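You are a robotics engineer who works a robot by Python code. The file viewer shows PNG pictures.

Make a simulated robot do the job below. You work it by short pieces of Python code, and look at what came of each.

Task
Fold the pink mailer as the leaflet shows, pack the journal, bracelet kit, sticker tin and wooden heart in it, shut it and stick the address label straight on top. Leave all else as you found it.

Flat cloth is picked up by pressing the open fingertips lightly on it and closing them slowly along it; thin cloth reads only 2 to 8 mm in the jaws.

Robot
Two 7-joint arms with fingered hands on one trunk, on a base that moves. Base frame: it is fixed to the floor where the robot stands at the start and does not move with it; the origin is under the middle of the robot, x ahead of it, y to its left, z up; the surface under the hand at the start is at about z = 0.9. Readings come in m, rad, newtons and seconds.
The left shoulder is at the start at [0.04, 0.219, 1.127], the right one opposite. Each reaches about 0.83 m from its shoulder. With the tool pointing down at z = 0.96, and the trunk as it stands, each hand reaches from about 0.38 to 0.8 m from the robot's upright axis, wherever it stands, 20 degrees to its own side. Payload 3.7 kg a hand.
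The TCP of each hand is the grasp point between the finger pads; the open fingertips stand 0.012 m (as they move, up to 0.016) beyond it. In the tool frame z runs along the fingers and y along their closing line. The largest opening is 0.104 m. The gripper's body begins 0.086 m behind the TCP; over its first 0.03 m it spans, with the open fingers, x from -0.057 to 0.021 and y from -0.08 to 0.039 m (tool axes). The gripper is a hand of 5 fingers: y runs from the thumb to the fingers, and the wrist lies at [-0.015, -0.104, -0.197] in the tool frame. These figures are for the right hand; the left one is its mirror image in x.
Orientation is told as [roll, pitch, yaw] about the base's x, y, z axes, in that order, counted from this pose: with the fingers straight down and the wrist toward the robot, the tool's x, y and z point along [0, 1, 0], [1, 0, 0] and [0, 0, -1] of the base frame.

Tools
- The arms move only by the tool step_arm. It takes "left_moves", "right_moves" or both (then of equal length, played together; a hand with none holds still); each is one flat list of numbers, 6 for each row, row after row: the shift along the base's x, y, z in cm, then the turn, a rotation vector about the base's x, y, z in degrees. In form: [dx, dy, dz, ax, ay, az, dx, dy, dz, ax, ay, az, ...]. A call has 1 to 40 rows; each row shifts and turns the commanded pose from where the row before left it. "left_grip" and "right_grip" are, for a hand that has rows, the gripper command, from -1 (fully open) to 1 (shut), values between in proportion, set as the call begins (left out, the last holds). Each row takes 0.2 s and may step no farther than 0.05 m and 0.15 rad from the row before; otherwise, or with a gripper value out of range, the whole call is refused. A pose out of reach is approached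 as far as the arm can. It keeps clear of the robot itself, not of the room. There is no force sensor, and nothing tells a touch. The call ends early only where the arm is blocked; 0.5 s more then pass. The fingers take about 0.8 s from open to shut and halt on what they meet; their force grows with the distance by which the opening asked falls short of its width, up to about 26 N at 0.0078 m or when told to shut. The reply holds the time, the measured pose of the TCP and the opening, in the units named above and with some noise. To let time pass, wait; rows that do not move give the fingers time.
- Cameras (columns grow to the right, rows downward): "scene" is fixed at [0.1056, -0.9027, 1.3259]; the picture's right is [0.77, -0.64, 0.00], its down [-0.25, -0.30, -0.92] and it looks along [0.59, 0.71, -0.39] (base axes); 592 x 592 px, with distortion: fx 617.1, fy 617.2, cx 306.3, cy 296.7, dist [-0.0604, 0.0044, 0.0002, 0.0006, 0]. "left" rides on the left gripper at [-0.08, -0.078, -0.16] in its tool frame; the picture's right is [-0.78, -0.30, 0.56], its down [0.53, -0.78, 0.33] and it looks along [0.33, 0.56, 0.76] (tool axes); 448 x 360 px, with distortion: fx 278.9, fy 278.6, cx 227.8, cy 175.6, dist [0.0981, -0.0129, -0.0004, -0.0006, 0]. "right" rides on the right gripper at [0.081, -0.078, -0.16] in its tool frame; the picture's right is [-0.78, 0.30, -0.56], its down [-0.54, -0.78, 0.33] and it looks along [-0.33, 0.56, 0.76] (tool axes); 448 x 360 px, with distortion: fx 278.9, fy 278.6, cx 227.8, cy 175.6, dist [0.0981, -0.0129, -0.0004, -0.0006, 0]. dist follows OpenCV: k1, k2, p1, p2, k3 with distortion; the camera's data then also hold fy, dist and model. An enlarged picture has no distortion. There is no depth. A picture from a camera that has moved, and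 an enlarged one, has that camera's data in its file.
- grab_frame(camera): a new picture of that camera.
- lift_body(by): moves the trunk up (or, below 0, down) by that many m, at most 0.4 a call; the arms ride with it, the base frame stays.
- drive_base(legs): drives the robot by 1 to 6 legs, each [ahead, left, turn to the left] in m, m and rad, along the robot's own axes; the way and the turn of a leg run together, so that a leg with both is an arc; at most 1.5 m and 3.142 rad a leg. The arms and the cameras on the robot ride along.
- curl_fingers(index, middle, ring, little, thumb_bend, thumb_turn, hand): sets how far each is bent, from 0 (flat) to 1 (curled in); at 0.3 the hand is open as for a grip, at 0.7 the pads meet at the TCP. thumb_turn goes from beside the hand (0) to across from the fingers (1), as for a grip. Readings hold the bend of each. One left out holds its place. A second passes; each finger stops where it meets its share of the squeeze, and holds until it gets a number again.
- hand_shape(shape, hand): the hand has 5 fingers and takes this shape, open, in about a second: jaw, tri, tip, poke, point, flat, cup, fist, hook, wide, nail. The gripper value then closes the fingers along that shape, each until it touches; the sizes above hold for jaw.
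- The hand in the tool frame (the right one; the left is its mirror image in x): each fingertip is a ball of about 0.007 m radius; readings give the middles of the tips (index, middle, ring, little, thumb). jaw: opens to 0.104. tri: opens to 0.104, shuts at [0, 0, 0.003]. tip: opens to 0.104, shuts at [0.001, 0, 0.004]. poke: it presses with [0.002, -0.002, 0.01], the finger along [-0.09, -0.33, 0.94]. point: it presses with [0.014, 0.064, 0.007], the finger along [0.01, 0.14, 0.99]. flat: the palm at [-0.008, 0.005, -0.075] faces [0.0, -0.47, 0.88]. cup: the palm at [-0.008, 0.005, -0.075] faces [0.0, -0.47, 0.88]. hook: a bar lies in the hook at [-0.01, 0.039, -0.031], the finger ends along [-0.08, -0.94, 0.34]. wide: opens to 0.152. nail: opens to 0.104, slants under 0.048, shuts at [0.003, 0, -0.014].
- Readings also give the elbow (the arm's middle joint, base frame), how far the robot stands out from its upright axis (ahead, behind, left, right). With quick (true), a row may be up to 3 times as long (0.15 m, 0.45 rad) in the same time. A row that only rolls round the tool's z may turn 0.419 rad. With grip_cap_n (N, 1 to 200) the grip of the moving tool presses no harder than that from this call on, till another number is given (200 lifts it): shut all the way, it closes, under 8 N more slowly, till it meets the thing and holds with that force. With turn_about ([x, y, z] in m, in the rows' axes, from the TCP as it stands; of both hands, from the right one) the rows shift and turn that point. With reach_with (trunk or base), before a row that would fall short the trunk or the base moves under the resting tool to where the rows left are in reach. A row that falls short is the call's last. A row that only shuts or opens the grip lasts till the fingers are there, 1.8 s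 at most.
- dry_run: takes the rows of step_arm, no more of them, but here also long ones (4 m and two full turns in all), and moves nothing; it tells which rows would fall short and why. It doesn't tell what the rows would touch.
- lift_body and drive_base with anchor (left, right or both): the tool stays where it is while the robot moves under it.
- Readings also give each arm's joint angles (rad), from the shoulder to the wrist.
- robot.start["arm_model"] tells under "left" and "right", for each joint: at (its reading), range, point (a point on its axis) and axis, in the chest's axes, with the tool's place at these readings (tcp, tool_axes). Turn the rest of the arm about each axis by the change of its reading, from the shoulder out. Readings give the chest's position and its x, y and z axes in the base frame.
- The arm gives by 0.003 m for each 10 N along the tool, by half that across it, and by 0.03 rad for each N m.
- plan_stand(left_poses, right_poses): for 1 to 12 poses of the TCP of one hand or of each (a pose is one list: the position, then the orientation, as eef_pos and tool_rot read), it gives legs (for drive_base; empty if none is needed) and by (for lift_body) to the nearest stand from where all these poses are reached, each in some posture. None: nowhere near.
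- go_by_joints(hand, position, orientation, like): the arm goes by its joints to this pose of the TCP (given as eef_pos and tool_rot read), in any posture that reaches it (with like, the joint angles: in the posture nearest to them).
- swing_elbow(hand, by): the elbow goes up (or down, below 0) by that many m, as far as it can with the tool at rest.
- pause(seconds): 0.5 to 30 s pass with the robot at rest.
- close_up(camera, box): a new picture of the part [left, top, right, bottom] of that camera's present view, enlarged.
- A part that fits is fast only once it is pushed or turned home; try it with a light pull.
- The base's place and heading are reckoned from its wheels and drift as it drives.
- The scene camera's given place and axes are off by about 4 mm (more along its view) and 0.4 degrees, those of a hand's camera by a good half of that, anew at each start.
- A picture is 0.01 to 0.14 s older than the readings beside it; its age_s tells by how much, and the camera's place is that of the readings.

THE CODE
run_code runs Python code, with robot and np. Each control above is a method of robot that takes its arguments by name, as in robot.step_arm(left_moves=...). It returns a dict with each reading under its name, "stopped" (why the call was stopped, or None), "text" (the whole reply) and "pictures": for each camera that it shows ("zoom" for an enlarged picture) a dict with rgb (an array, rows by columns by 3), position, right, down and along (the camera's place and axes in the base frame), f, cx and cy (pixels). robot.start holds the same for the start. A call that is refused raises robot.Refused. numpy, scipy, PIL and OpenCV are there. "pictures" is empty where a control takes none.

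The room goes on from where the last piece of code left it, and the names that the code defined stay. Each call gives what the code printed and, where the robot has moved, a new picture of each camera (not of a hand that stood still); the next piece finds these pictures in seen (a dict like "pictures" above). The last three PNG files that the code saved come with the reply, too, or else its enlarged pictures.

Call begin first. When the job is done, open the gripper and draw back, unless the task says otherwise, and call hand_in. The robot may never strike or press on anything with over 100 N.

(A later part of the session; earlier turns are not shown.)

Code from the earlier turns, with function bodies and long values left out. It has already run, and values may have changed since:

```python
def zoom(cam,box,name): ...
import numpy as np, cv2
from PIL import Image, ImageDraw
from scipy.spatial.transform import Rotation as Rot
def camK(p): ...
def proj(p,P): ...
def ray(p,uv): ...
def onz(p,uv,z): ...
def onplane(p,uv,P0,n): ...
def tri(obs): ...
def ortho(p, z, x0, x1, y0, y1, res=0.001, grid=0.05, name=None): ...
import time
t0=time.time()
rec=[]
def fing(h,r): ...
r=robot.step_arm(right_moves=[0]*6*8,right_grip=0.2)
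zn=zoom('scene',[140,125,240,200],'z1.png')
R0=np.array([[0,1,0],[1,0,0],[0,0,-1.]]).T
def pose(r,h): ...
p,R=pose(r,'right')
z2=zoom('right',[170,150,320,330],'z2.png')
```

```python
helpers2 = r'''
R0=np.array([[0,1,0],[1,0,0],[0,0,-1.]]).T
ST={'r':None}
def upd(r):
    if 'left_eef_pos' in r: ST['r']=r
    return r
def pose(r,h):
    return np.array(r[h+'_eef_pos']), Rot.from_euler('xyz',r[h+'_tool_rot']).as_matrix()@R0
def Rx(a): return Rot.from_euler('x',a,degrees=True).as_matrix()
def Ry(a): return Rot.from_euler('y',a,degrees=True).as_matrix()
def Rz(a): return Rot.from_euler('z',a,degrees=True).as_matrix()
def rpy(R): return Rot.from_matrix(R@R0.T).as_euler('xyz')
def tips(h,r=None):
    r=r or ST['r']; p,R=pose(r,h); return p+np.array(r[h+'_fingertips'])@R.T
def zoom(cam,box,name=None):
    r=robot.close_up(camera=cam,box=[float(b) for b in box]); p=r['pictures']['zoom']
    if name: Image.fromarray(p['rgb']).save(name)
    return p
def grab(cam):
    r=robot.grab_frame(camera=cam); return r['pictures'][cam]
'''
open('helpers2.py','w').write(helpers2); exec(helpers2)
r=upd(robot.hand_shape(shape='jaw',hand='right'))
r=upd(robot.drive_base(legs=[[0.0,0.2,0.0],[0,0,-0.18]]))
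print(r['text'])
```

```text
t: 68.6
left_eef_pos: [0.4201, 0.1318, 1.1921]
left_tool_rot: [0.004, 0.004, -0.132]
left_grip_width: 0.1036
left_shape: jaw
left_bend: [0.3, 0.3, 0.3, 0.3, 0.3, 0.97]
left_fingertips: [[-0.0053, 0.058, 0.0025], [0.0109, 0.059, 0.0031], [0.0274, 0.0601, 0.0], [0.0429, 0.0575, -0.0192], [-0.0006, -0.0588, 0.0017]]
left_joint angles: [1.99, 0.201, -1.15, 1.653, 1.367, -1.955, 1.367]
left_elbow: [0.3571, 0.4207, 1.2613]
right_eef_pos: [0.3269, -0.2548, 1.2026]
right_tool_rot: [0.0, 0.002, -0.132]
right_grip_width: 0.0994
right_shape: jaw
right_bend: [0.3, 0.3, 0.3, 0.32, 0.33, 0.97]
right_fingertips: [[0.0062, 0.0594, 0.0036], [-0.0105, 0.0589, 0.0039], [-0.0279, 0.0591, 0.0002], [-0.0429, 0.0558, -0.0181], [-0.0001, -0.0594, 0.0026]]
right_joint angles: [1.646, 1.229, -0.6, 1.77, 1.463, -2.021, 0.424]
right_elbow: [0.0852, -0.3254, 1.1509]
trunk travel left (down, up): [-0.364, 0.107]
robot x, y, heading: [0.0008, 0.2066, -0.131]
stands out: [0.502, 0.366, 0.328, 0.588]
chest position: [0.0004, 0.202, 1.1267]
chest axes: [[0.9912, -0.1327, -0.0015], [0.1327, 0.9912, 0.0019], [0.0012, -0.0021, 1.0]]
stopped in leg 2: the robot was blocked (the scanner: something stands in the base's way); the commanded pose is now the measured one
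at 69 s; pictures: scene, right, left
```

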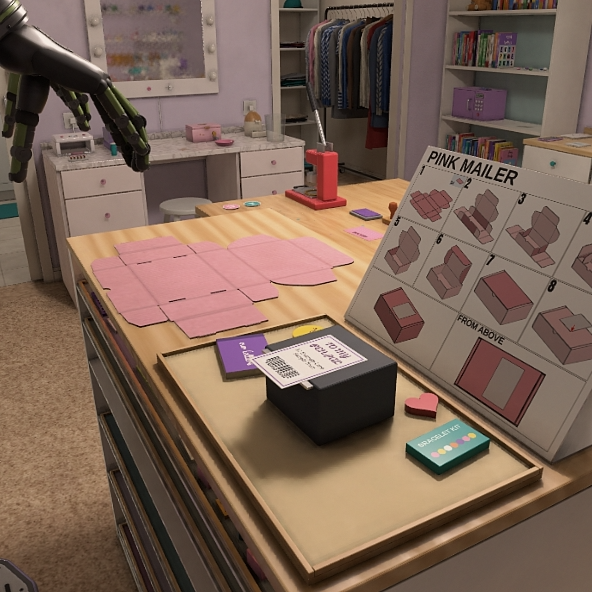

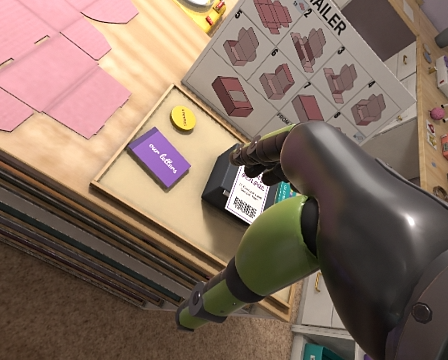

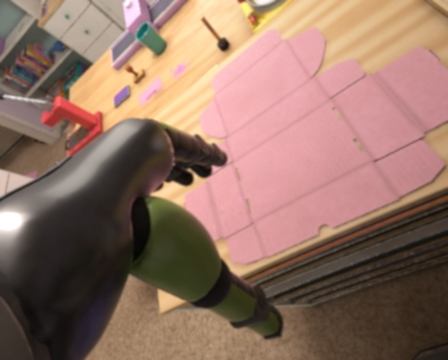

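```python
helpers3 = r'''
CMD={}
def sync(h=None):
    for k in (['left','right'] if h is None else [h]): CMD[k]=pose(ST['r'],k)
def path_rows(cur,wps,ns):
    rows=[]; p0,Ra=cur
    for (p1,Rb),n in zip(wps,ns):
        rv=Rot.from_matrix(Rb@Ra.T).as_rotvec()
        for i in range(n): rows.append(list((np.array(p1)-p0)*100/n)+list(np.degrees(rv)/n))
        p0,Ra=np.array(p1,float),Rb
    return rows
def nsteps(cur,wps,v,w):
    ns=[]; p0,Ra=cur
    for p1,Rb in wps:
        a=np.linalg.norm(Rot.from_matrix(Rb@Ra.T).as_rotvec())
        ns.append(max(1,int(np.ceil(max(np.linalg.norm(np.array(p1)-p0)/v,a/w)-1e-6)))); p0,Ra=np.array(p1,float),Rb
    return ns
def mk(left,right,v,w):
    W={}
    for h,x in (('left',left),('right',right)):
        if x is None: continue
        if isinstance(x,tuple): x=[x]
        W[h]=[(np.array(a,float),b) for a,b in x]
    ns=np.max([nsteps(CMD[h],W[h],v,w) for h in W],0)
    return W,{h:path_rows(CMD[h],W[h],ns) for h in W}
def move(left=None,right=None,v=0.04,w=0.13,lg=None,rg=None,hold=0,quiet=False,**kw):
    W,rows=mk(left,right,v,w)
    for h in rows: rows[h]+= [[0]*6]*hold
    n=len(next(iter(rows.values())))
    for i in range(0,n,40):
        a={h+'_moves':[float(x) for row in rows[h][i:i+40] for x in row] for h in rows}
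        if lg is not None: a['left_grip']=lg
        if rg is not None: a['right_grip']=rg
        r=upd(robot.step_arm(**a,**kw))
        if r['stopped']:
            print('STOPPED:',r['stopped']); sync(); return r
    for h in W:
        CMD[h]=W[h][-1]
        p,R=pose(r,h); e=p-CMD[h][0]; ea=np.degrees(Rot.from_matrix(R@CMD[h][1].T).as_rotvec())
        if not quiet or np.linalg.norm(e)>0.004: print(h,'err mm',np.round(e*1000,1),'deg',np.round(ea,1),'q',r[h+'_joint angles'])
    last=r['text'].split('\n')
    for l in last:
        if 'short' in l or 'commanded' in l: print('NOTE',l)
    return r
def dry(left=None,right=None,v=0.045,w=0.14):
    W,rows=mk(left,right,v,w)
    r=robot.dry_run(**{h+'_moves':[float(x) for row in rows[h] for x in row] for h in rows})
    print(r['text']); return r
'''
open('helpers3.py','w').write(helpers3); exec(helpers3)
sync()
zoom('scene',[0,492,100,592],'z1.png')
p,R=CMD['right']
dry(right=(p+[0.08,0.05,-0.05],Ry(35)@R))
p,R=CMD['left']
dry(left=(p+[0.0,0.2,-0.05],Ry(35)@R))
```

```text
every row is in reach
right fingertips at the last pose, as now bent (base frame): [[0.454, -0.206, 1.116], [0.452, -0.223, 1.117], [0.453, -0.24, 1.121], [0.458, -0.254, 1.139], [0.358, -0.196, 1.185]]
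every row is in reach
left fingertips at the last pose, as now bent (base frame): [[0.464, 0.319, 1.109], [0.466, 0.336, 1.107], [0.471, 0.352, 1.108], [0.481, 0.368, 1.124], [0.37, 0.34, 1.176]]
at 69 s; pictures: scene, z1.png
```

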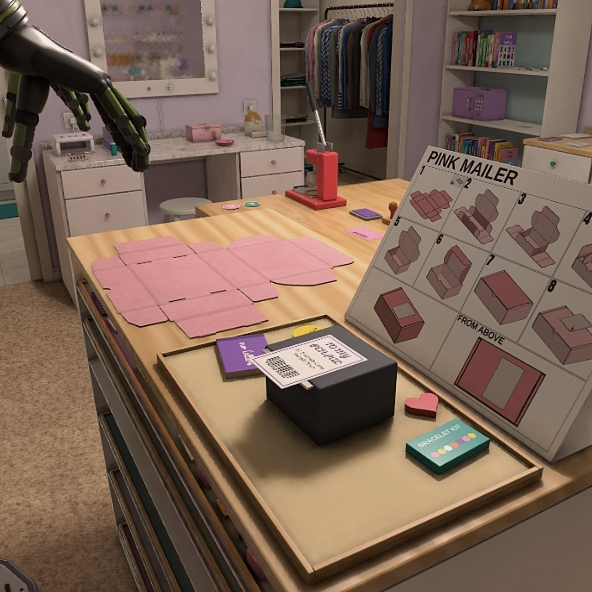

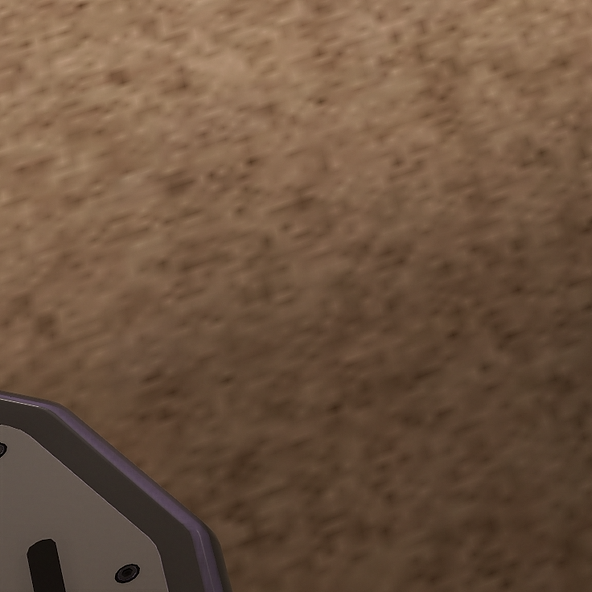

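```python
pr,Rr=CMD['right']; pl,Rl=CMD['left']
r=move(right=(pr+[0.06,0.05,-0.05],Ry(40)@Rr),left=(pl+[0.0,0.22,-0.05],Ry(40)@Rl))
print(r['text'])
```

```text
left err mm [0.  1.8 2.4] deg [-0.2 -0.   0.3] q [2.138, 0.782, -1.625, 1.55, 2.075, -1.883, 0.89]
right err mm [ 0.5  2.3 -0.9] deg [ 0.  -0.1  0. ] q [2.213, 0.826, -1.808, 1.232, 1.836, -2.016, 0.361]
t: 70.4
left_eef_pos: [0.4201, 0.3536, 1.1445]
left_tool_rot: [-0.111, 0.694, -0.17]
left_grip_width: 0.1034
left_shape: jaw
left_bend: [0.3, 0.3, 0.3, 0.3, 0.3, 0.97]
left_fingertips: [[-0.0053, 0.058, 0.0025], [0.0109, 0.059, 0.0031], [0.0274, 0.0601, 0.0], [0.0429, 0.0575, -0.0192], [-0.0006, -0.0588, 0.0017]]
left_joint angles: [2.138, 0.782, -1.625, 1.55, 2.075, -1.883, 0.89]
left_elbow: [0.2976, 0.5979, 1.2548]
right_eef_pos: [0.3874, -0.2025, 1.1517]
right_tool_rot: [-0.109, 0.692, -0.171]
right_grip_width: 0.0994
right_shape: jaw
right_bend: [0.3, 0.3, 0.3, 0.32, 0.33, 0.97]
right_fingertips: [[0.0062, 0.0594, 0.0036], [-0.0105, 0.0589, 0.0039], [-0.0279, 0.0591, 0.0002], [-0.0429, 0.0558, -0.0181], [-0.0001, -0.0594, 0.0026]]
right_joint angles: [2.213, 0.826, -1.808, 1.232, 1.836, -2.016, 0.361]
right_elbow: [0.1672, -0.2609, 1.2603]
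left joints allow a turn about the tool's z of: [1.745, -1.222]
right joints allow a turn about the tool's z of: [1.047, -0.873]
trunk travel left (down, up): [-0.364, 0.107]
robot x, y, heading: [0.0008, 0.2066, -0.131]
stands out: [0.533, 0.366, 0.496, 0.509]
chest position: [0.001, 0.2026, 1.1259]
chest axes: [[0.9911, -0.1328, -0.0018], [0.1328, 0.9911, 0.0009], [0.0016, -0.0011, 1.0]]
at 70 s; pictures: scene, right, left
```

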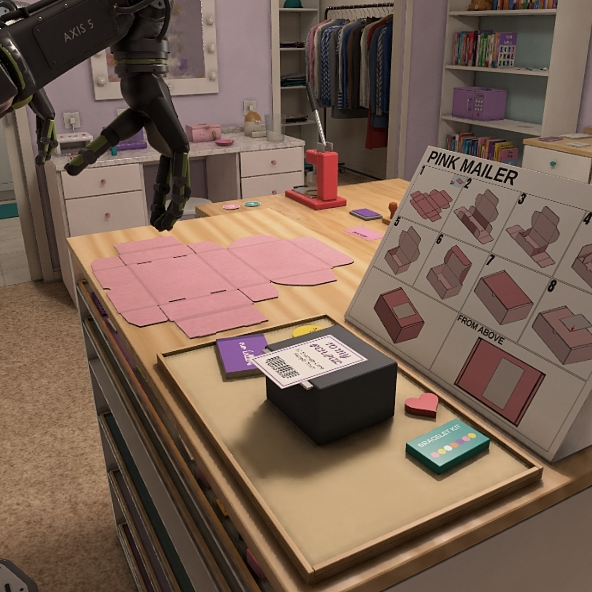

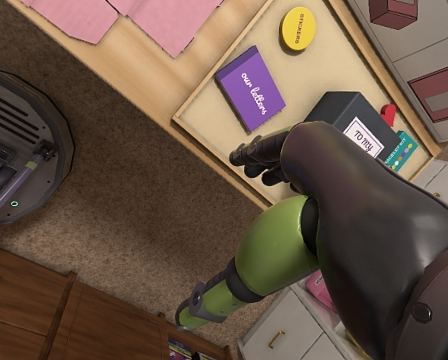

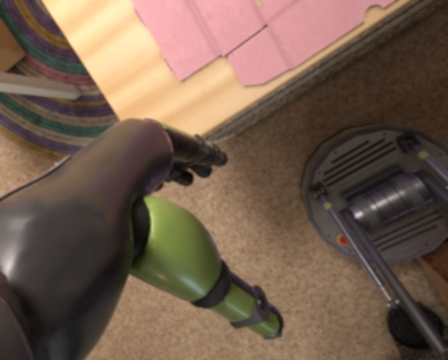

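```python
ortho(seen['right'],0.0,-0.7,0.7,-0.7,0.8,res=0.002,grid=0.1,name='o1.png')
ortho(seen['left'],0.0,-0.7,0.7,-0.5,1.0,res=0.002,grid=0.1,name='o2.png')
ortho(seen['left'],0.25,-0.7,0.7,-0.5,1.0,res=0.002,grid=0.1,name='o3.png')
V=[('right',ST['r'],seen['right'])]
```

```text
at 70 s; pictures: o1.png, o2.png, o3.png
```

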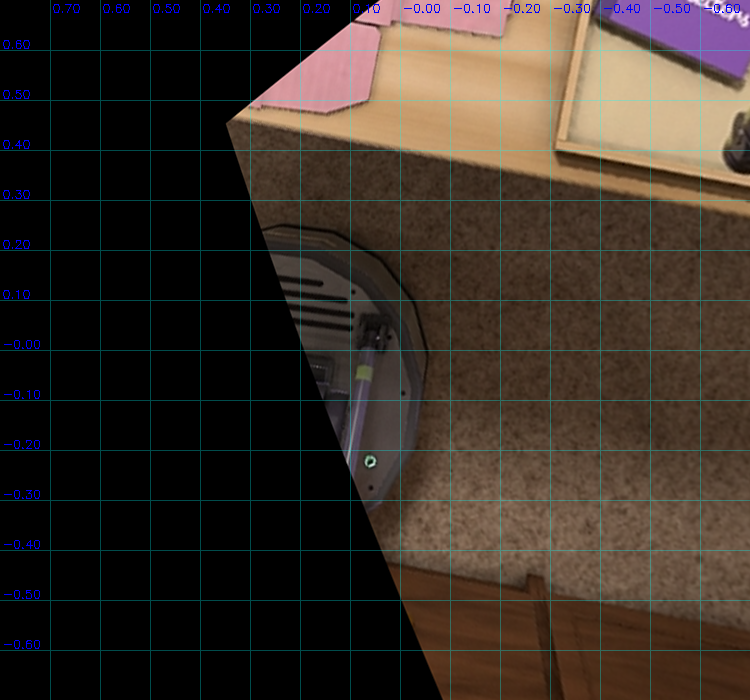

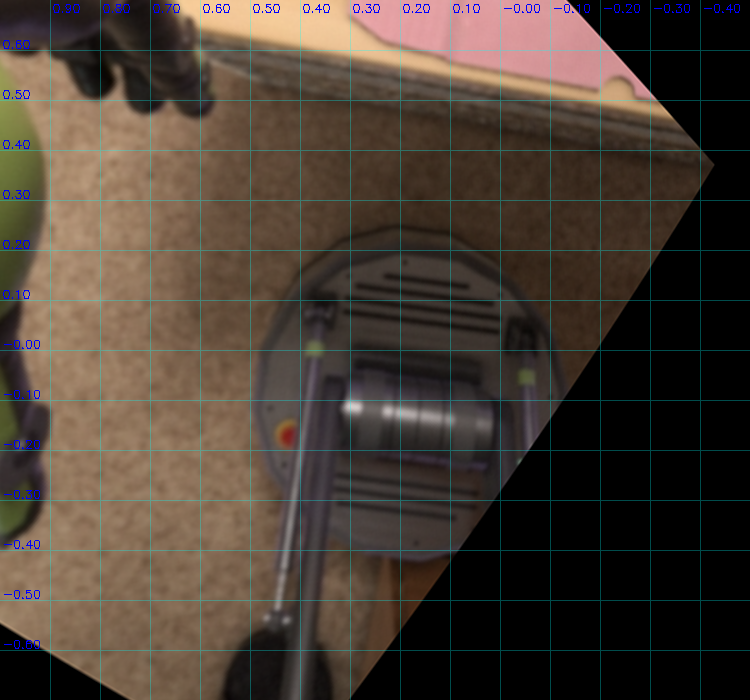

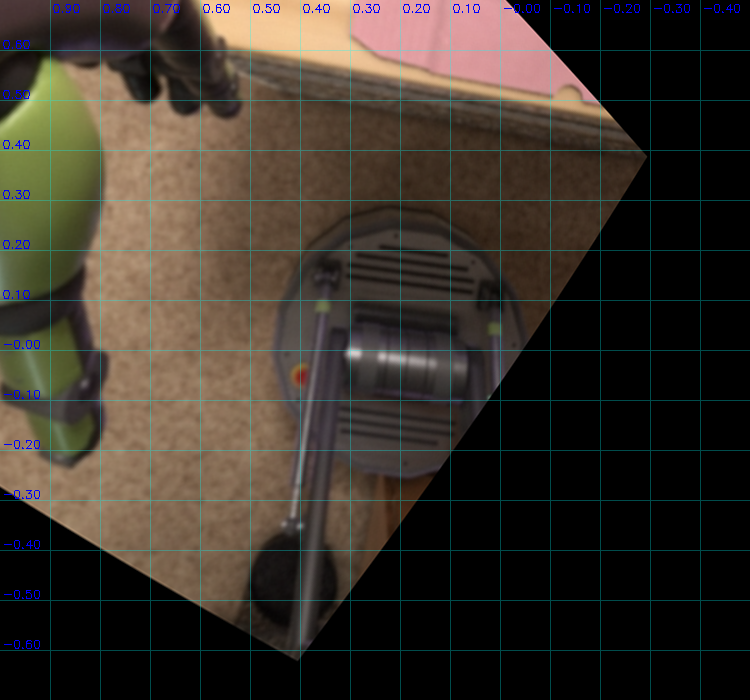

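```python
r=upd(robot.drive_base(legs=[[0.07,0.0,0.0],[0,0,-0.05]])); sync()
print(r['stopped'],r['robot x, y, heading'])
TH=-10.5
def TR(yaw=0,pitch=0,roll=0):
    # tool orientation in table axes: first roll (about u), pitch (about v; + tips toward robot), then yaw
    return Rz(TH+yaw)@Ry(pitch)@Rx(roll)@R0
def T2B(p): return Rz(TH)@np.array(p,float)
def B2T(p): return np.array(p,float)@Rz(TH)
print(B2T([r['robot x, y, heading'][0],r['robot x, y, heading'][1],0]))
dry(right=(T2B([0.55,0.05,1.13]),TR(30,15)),left=(T2B([0.45,0.55,1.15]),TR(0,0)))
```

```text
None [0.0702, 0.1943, -0.185]
[0.03361613 0.20383936 0.        ]
every row is in reach
left fingertips at the last pose, as now bent (base frame): [[0.597, 0.444, 1.148], [0.601, 0.461, 1.147], [0.605, 0.477, 1.151], [0.605, 0.493, 1.17], [0.483, 0.471, 1.149]]
right fingertips at the last pose, as now bent (base frame): [[0.601, -0.027, 1.112], [0.606, -0.043, 1.111], [0.614, -0.059, 1.114], [0.619, -0.073, 1.133], [0.496, -0.071, 1.143]]
at 72 s; pictures: scene, right, left
```

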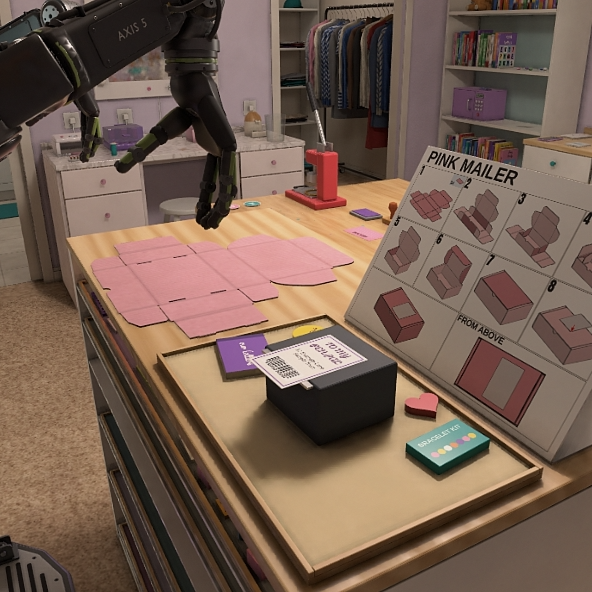

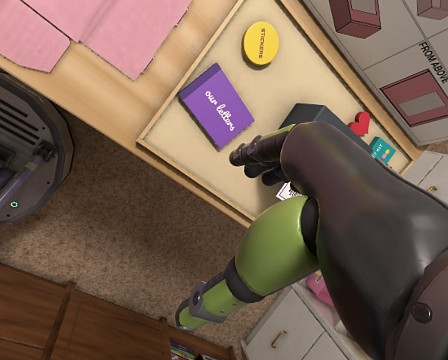

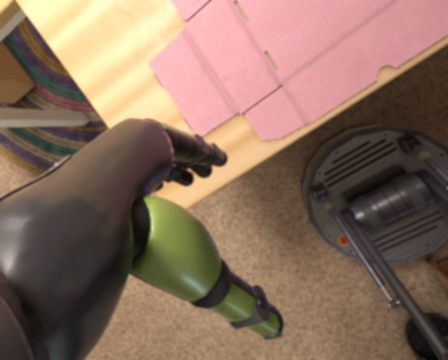

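```python
helpers4 = r'''
TH=-10.5
def TR(yaw=0,pitch=0,roll=0): return Rz(TH+yaw)@Ry(pitch)@Rx(roll)@R0
def T2B(p): return np.array(p,float)@Rz(TH).T
def B2T(p): return np.array(p,float)@Rz(TH)
def inT(p):
    q=dict(p)
    for k in ('position','right','down','along'): q[k]=B2T(p[k])
    return q
'''
open('helpers4.py','w').write(helpers4); exec(helpers4)
V=[]
def snap(cam):
    r=upd(robot.pause(seconds=0.5)); p=grab(cam); V.append((cam,r,p)); return p
move(left=(T2B([0.45,0.55,1.15]),TR(0,0)),right=(T2B([0.52,0.05,1.13]),TR(0,15)))
p=snap('right'); ortho(inT(p),0.903,0.38,0.98,-0.1,0.52,res=0.0008,name='o1.png')
move(right=(T2B([0.58,0.12,1.10]),TR(40,15)))
p=snap('right'); ortho(inT(p),0.903,0.38,0.98,-0.1,0.52,res=0.0008,name='o2.png')
move(right=(T2B([0.68,0.1,1.12]),TR(20,30)))
p=snap('right'); ortho(inT(p),0.903,0.38,0.98,-0.1,0.52,res=0.0008,name='o3.png')
```

```text
left err mm [-1.9  3.2  0. ] deg [ 0.  -0.1  0.1] q [2.22, 1.309, -1.522, 1.948, 1.587, -1.618, 0.639]
right err mm [-1.3  1.5  1.7] deg [ 0.2 -0.   0.2] q [2.26, 0.634, -1.824, 1.592, 1.817, -1.494, 0.918]
right err mm [ 0.8 -1.3  0. ] deg [ 0.   0.2 -0.1] q [2.021, 0.41, -1.691, 1.225, 1.892, -1.388, 0.131]
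right err mm [-33.7  12.   -8.1] deg [ 1.8 -5.   6.9] q [1.948, -0.086, -1.857, 0.159, 2.005, -1.681, -0.206]
NOTE right hand out of reach, approached as far as the arm can: row 3 (row 3: the arm is stretched; short by 0.011 m and 0.052 rad)
at 80 s; pictures: scene, right, left, o1.png, o2.png, o3.png
```

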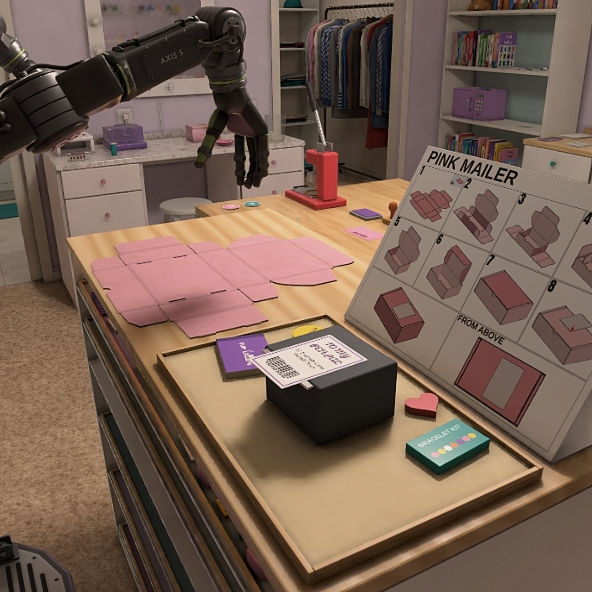

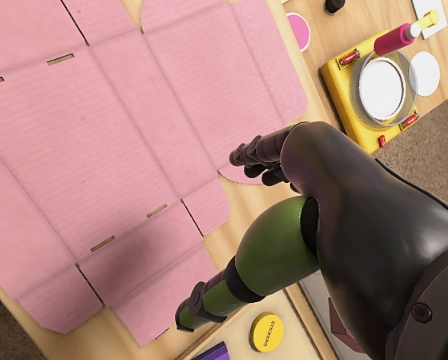

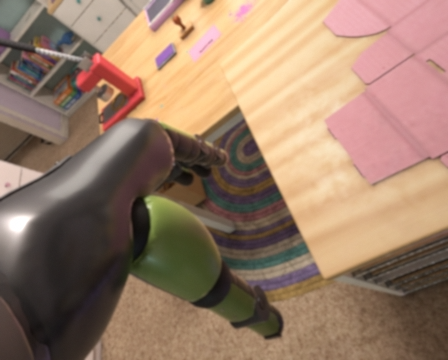

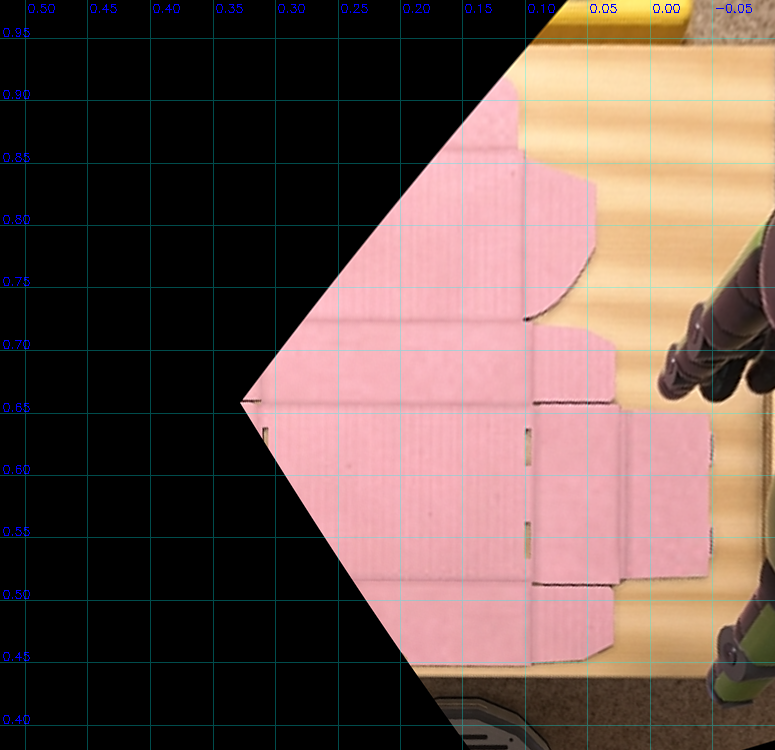

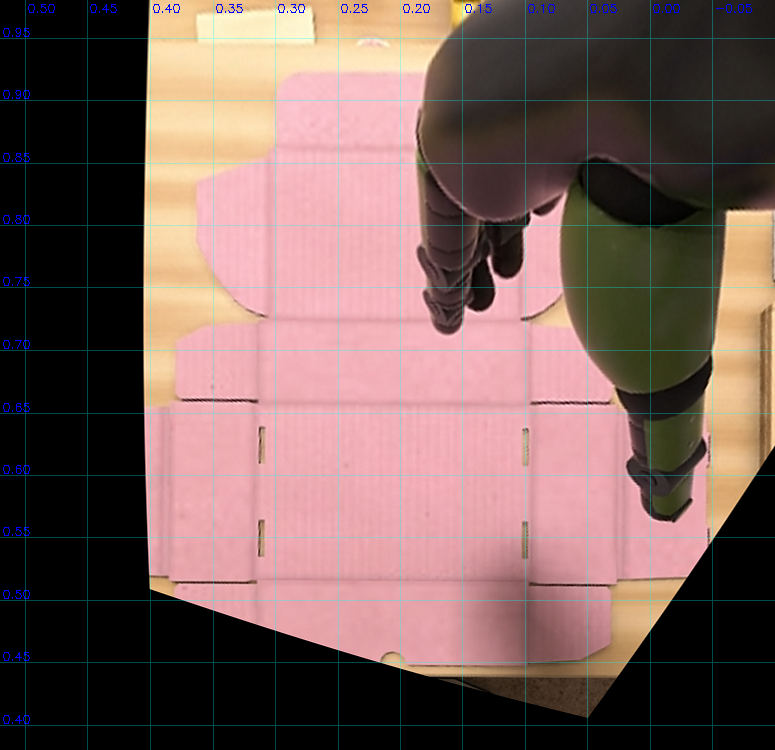

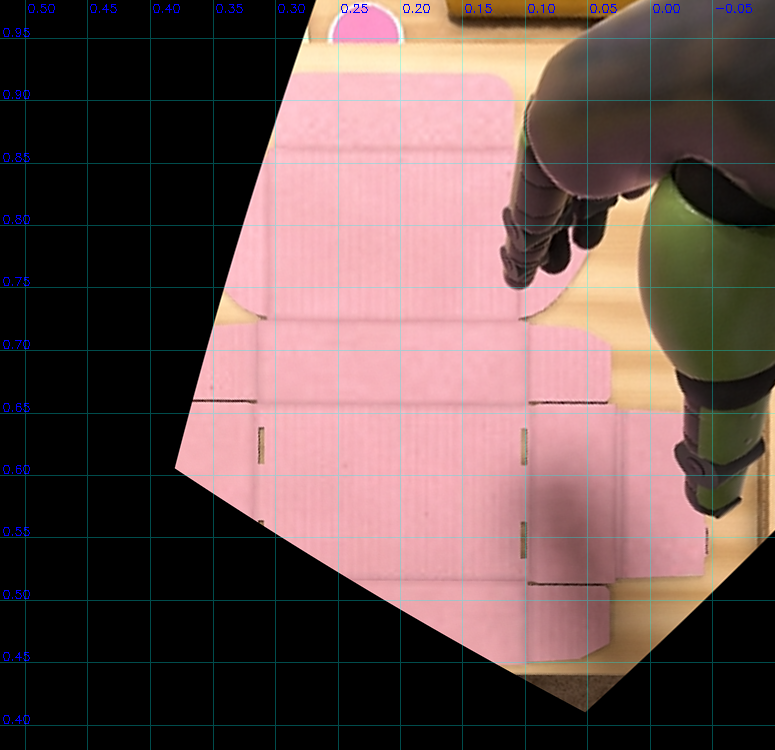

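```python
helpers5 = r'''
def move(left=None,right=None,v=0.04,w=0.13,lg=None,rg=None,hold=0,quiet=False,check=True,**kw):
    W,rows=mk(left,right,v,w)
    for h in rows: rows[h]+= [[0]*6]*hold
    n=len(next(iter(rows.values())))
    for i in range(0,n,40):
        a={h+'_moves':[float(x) for row in rows[h][i:i+40] for x in row] for h in rows}
        if check:
            d=robot.dry_run(**a)
            if 'every row is in reach' not in d['text']:
                print(d['text']); 
                if i>0: sync()
                raise RuntimeError('not in reach')
        if lg is not None: a['left_grip']=lg
        if rg is not None: a['right_grip']=rg
        r=upd(robot.step_arm(**a,**kw))
        if r['stopped'] or 'short by' in r['text']:
            print('STOPPED:',r['stopped'],[l for l in r['text'].split('\n') if 'short' in l or 'commanded' in l]); 
            for h in W: sync(h)
            raise RuntimeError('stopped')
    for h in W:
        CMD[h]=W[h][-1]
        p,R=pose(r,h); e=B2T(p-CMD[h][0]); ea=B2T(np.degrees(Rot.from_matrix(R@CMD[h][1].T).as_rotvec()))
        if not quiet or np.linalg.norm(e)>0.004: print(h,'err mm',np.round(e*1000,1),'deg',np.round(ea,1),'q',r[h+'_joint angles'])
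    return r
'''
open('helpers5.py','w').write(helpers5); exec(helpers5)
sync()
move(right=(T2B([0.55,0.15,1.03]),TR(30,10)))
snap('right')
move(right=(T2B([0.52,0.25,1.06]),TR(-10,0)))
snap('right')
move(right=(T2B([0.5,-0.05,1.10]),TR(60,0)))
snap('right')
move(right=(T2B([0.45,-0.12,1.12]),TR(0,0)),left=(T2B([0.55,0.3,1.08]),TR(-30,15)))
snap('left')
move(left=(T2B([0.55,0.2,1.04]),TR(0,10)))
snap('left')
move(left=(T2B([0.5,0.42,1.08]),TR(-60,0)))
snap('left')
for i,k in enumerate([3,6,8]): ortho(inT(V[k][2]),0.903,0.38,0.98,-0.1,0.62,res=0.001,name='o%d.png'%(i+1))
```

```text
right err mm [-0.2  2.   1.3] deg [-0.1 -0.4  0.3] q [2.002, 0.487, -1.792, 1.606, 1.679, -1.148, 0.606]
right err mm [ 0.7 -0.4  0.2] deg [-0.4 -0.2  0.3] q [2.196, 0.099, -1.871, 1.613, 1.532, -1.375, 1.658]
right err mm [1.1 1.5 1.4] deg [ 0.4 -0.3  0.1] q [2.056, 1.093, -1.66, 1.653, 2.11, -1.297, -0.449]
left err mm [ 3.6 -2.1  2.4] deg [0.1 0.3 0.1] q [1.955, 0.51, -1.593, 1.454, 1.723, -1.426, 0.445]
right err mm [-0.2 -0.5  0.3] deg [ 0.1 -0.3  0.1] q [2.297, 1.314, -1.7, 2.054, 1.56, -1.51, 0.738]
left err mm [ 2.8 -2.  -1.2] deg [-0.2  0.1  0.2] q [1.979, 0.251, -1.724, 1.491, 1.524, -1.395, 1.251]
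left err mm [ 0.7 -1.   0.2] deg [-0.   0.5 -0.3] q [1.881, 1.035, -1.485, 1.717, 1.995, -1.281, -0.323]
at 96 s; pictures: scene, right, left, o1.png, o2.png, o3.png
```

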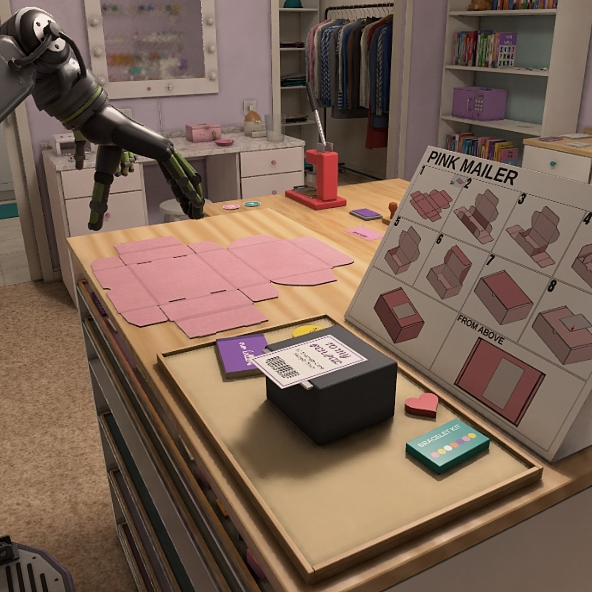

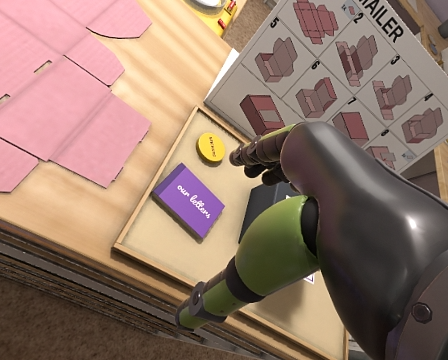

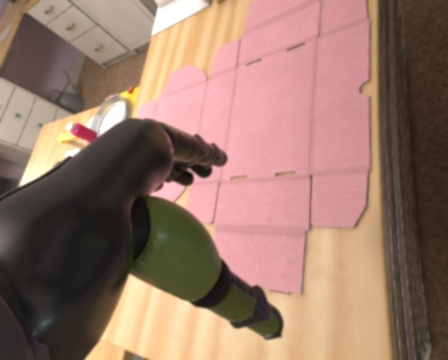

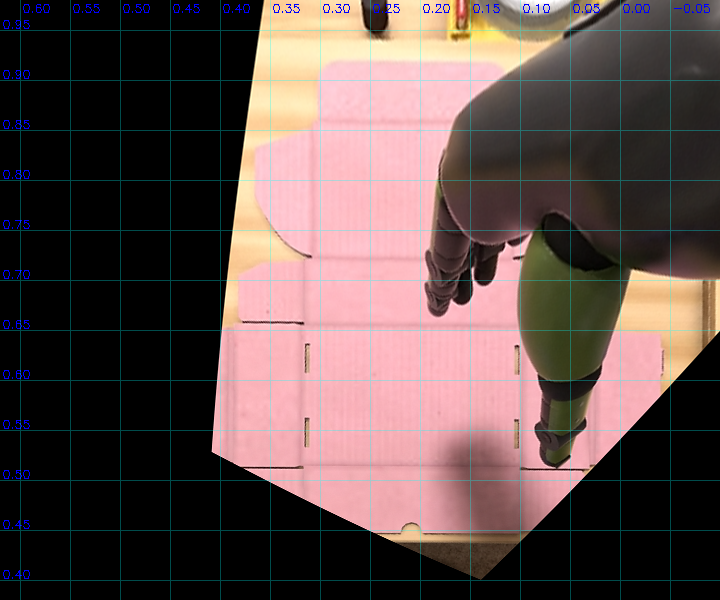

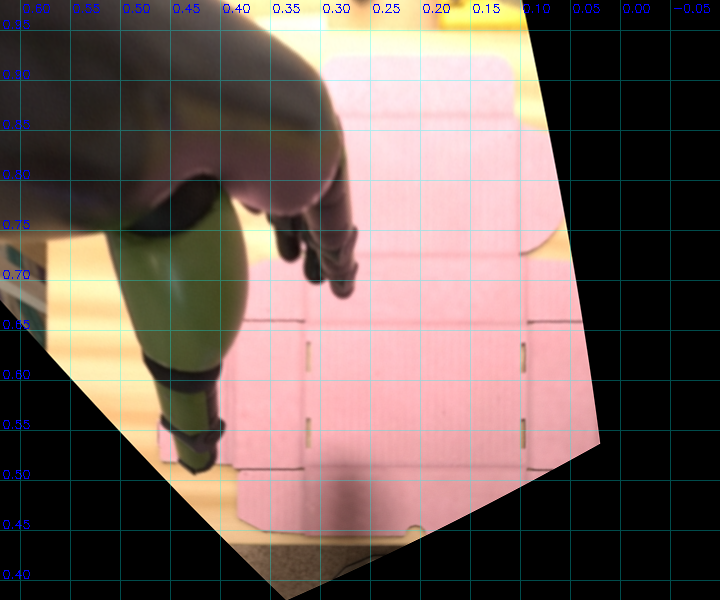

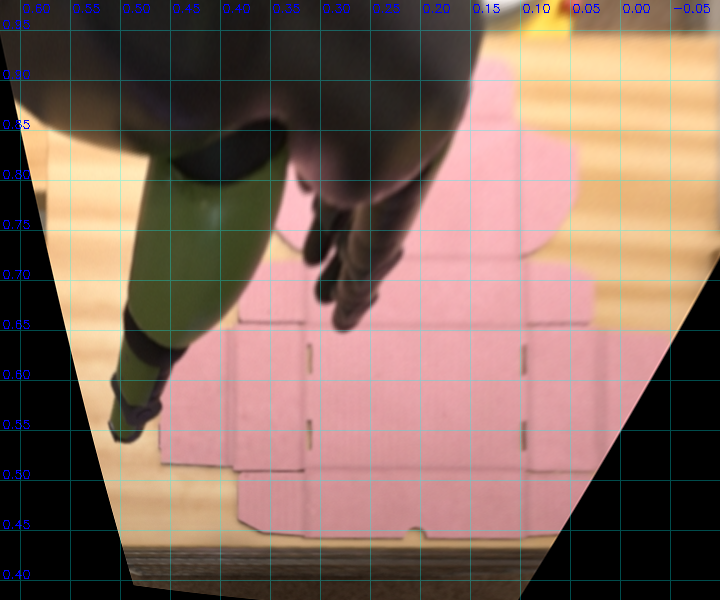

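```python
from scipy.optimize import least_squares
feats={'sRF':(0.548,0.101),'sRB':(0.623,0.101),'sLF':(0.549,0.311),'sLB':(0.624,0.311),'notch':(0.452,0.206),
 'eRB':(0.657,0.036),'eLB':(0.66,0.376),'eRF':(0.512,0.033),'eLF':(0.514,0.378),'wR':(0.724,0.099),'wL':(0.727,0.31),'wRc':(0.833,0.044),'wLc':(0.833,0.362),
 'tL':(0.916,0.295),'tR':(0.916,0.113),'fRc':(0.46,0.04),'fLc':(0.46,0.373),'iRF':(0.518,-0.044),'iRB':(0.651,-0.044),'iLF':(0.519,0.457),'iLB':(0.653,0.457)}
def pinkness(im):
    im=im.astype(np.float32); r,g,b=im[...,0],im[...,1],im[...,2]
    # blue channel is high on pink, low on wood and on dark edges
    return b
sz=[zoom('scene',[80,215,260,395]),zoom('scene',[190,180,370,360])]
views=[(c,r,inT(p)) for c,r,p in V]+[('scene',None,inT(s)) for s in sz]
res=0.0004; hw=0.02
rows=[]
for n,(u,v) in feats.items():
    row=[]
    for c,r,p in views:
        im=ortho(p,0.903,u-hw,u+hw-1e-9,v-hw,v+hw-1e-9,res=res,grid=0)
        row.append(cv2.resize(im[:100,:100],(64,64),interpolation=cv2.INTER_AREA))
    rows.append(np.hstack(row))
Image.fromarray(np.vstack(rows[:11])).save('o1.png'); Image.fromarray(np.vstack(rows[11:])).save('o2.png')
```

```text
at 96 s; pictures: o1.png, o2.png
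```

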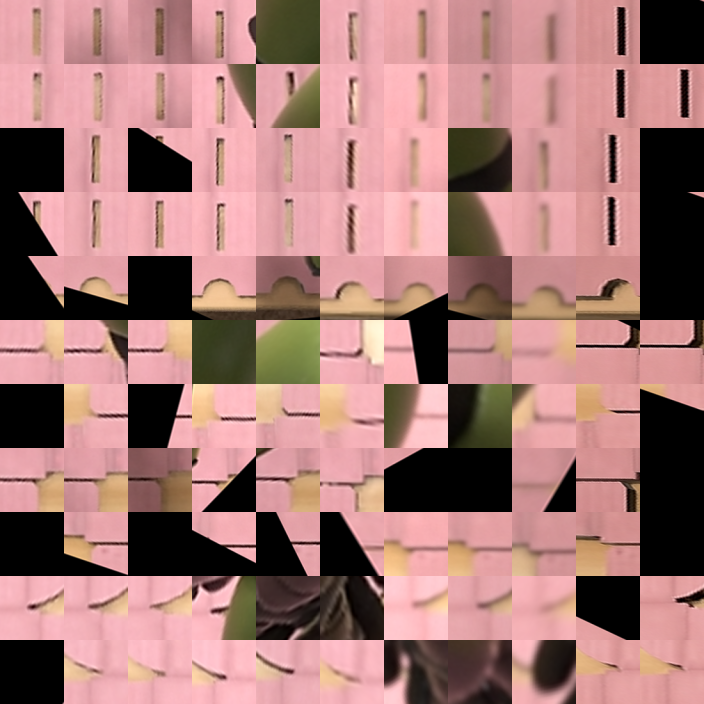

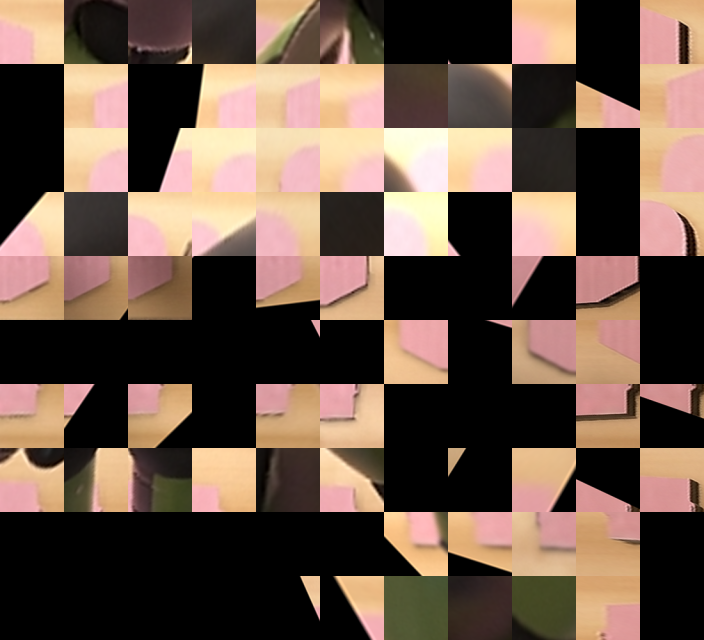

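```python
valid={'sRF':[0,1,2,3,5,6,7,8,9],'sRB':[0,1,2,3,5,6,7,8,9,10],'sLF':[1,3,4,5,6,8,9],'sLB':[1,2,3,4,5,6,8,9],'notch':[3,4,5,6,7,8,9],
'wLc':[1,3,4,5,10],'tL':[1,3,4,5,7,10],'fRc':[0,1,2,4,5,9],'fLc':[6,8,9],'iRF':[0,2,4,5,9],'iRB':[0,3,5,10],'iLF':[6,7,8,9],'wRc':[0,8,10]}
def pmask(im):
    im=cv2.GaussianBlur(im,(0,0),1.0).astype(np.float32); r,g,b=im[...,0],im[...,1],im[...,2]
    a=np.clip(((b-g)/(r+1)+0.09)/0.09,0,1); lum=np.clip((r/np.percentile(r,85)-0.45)/0.3,0,1)
    return a*lum
obs=[]
for n,vs in valid.items():
    u,v=feats[n]; hw=0.024
    ims={k:ortho(views[k][2],0.903,u-hw,u+hw-1e-9,v-hw,v+hw-1e-9,res=res,grid=0)[:120,:120] for k in vs}
    if n[0]=='s':
        for k in vs:
            b=ims[k][...,2].astype(float); b=b[8:-8,36:-36]
            bg=cv2.morphologyEx(b,cv2.MORPH_CLOSE,np.ones((1,25)))
            d=np.clip((bg-b)/bg,0,None); m=d>0.45*np.percentile(d,93)
            nl,lab,st,ce=cv2.connectedComponentsWithStats(m.astype(np.uint8)); j=1+np.argmax(st[1:,4]); cx,cy=ce[j]
            P=[u+hw-(cy+8)*res,v+hw-(cx+36)*res,0.903]; obs.append((n,k,proj(views[k][2],P)[0]))
    else:
        ref=pmask(ims[vs[0]])[28:-28,28:-28]
        for k in vs:
            m=cv2.matchTemplate(pmask(ims[k]),ref,cv2.TM_CCOEFF_NORMED); _,mx,_,(cx,cy)=cv2.minMaxLoc(m)
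            if mx>0.85:
                P=[u-(cy-28)*res,v-(cx-28)*res,0.903]; obs.append((n,k,proj(views[k][2],P)[0]))
names=list(valid)
def corr(p,x):
    q=dict(p); R=np.array([p['right'],p['down'],p['along']]); 
    R2=Rot.from_rotvec(x[3:6]).as_matrix()@R
    q['position']=np.array(p['position'])+R.T@x[:3]; q['right'],q['down'],q['along']=R2; return q
cams=['right','left','scene']
def resid(x):
    out=[]; z=x[18]; pts={n:np.r_[x[19+2*i:21+2*i],z] for i,n in enumerate(names)}
    cv={k:corr(views[k][2],x[6*cams.index(views[k][0]):][:6]) for k in range(len(views))}
    for n,k,uv in obs:
        out+=list((onz(cv[k],uv,z)-pts[n])[:2]/0.0006)
    out+=list(x[:18]/np.array([0.0025]*3+[0.004]*3+[0.0025]*3+[0.004]*3+[0.008]*3+[0.008]*3))
    return np.array(out)
x0=np.r_[np.zeros(18),0.903,np.array([feats[n] for n in names]).ravel()]
s=least_squares(resid,x0,loss='soft_l1',x_scale=0.001)
print(np.round(s.x[:18].reshape(3,6)*1000,1),s.x[18]); rr=resid(s.x)[:-18]*0.6; print('rms',np.sqrt(np.mean(rr**2)),np.abs(rr).max())
print(np.sqrt(np.diag(np.linalg.inv(s.jac.T@s.jac)))[18])
for i,n in enumerate(names): print(n,np.round(s.x[19+2*i:21+2*i],4))
CAL={c:s.x[6*i:6*i+6] for i,c in enumerate(cams)}
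```

```text
[[ 0.2  2.7 -8.   0.9 -2.2  1.9]
 [ 3.1  1.8 -1.5 -1.1  7.  -1.3]
 [-5.6 -3.7 -1.3  3.7 -0.2 -3. ]] 0.902411301034597
rms 0.7650006810981858 2.0628985830693782
0.0008969700255934206
sRF [0.5446 0.0978]
sRB [0.6206 0.0974]
sLF [0.5465 0.3126]
sLB [0.6222 0.3124]
notch [0.4476 0.2026]
wLc [0.8343 0.3642]
tL [0.9193 0.2964]
fRc [0.4548 0.0376]
fLc [0.4583 0.3743]
iRF [ 0.5137 -0.0479]
iRB [ 0.6495 -0.0474]
iLF [0.5171 0.458 ]
wRc [0.8349 0.0426]
at 96 s; pictures: none, as the robot has not moved
```

```python
helpers6 = r'''
def corr(p,x):
    q=dict(p); R=np.array([p['right'],p['down'],p['along']]); 
    R2=Rot.from_rotvec(x[3:6]).as_matrix()@R
    q['position']=np.array(p['position'])+R.T@x[:3]; q['right'],q['down'],q['along']=R2; return q
def C(cam,p=None):
    if p is None: p=grab(cam)
    return corr(inT(p),CAL[cam])
def Z(cam,box,name=None): return C(cam,zoom(cam,box,name))
'''
open('helpers6.py','w').write(helpers6); exec(helpers6)
print({k:list(np.round(v,5)) for k,v in CAL.items()})
ortho(C('right',V[0][2]),0.9025,0.43,0.74,-0.06,0.22,res=0.0004,grid=0.02,name='o1.png')
ortho(C('right',V[1][2]),0.9025,0.64,0.95,0.17,0.45,res=0.0004,grid=0.02,name='o2.png')
ortho(C('right',V[4][2]),0.9025,0.43,0.74,0.19,0.47,res=0.0004,grid=0.02,name='o3.png')
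```

```text
{'right': [np.float64(0.00022), np.float64(0.00272), np.float64(-0.00797), np.float64(0.00091), np.float64(-0.00223), np.float64(0.00193)], 'left': [np.float64(0.00308), np.float64(0.00182), np.float64(-0.00145), np.float64(-0.0011), np.float64(0.00705), np.float64(-0.00126)], 'scene': [np.float64(-0.00556), np.float64(-0.0037), np.float64(-0.00125), np.float64(0.00368), np.float64(-0.00017), np.float64(-0.00298)]}
at 96 s; pictures: o1.png, o2.png, o3.png
```

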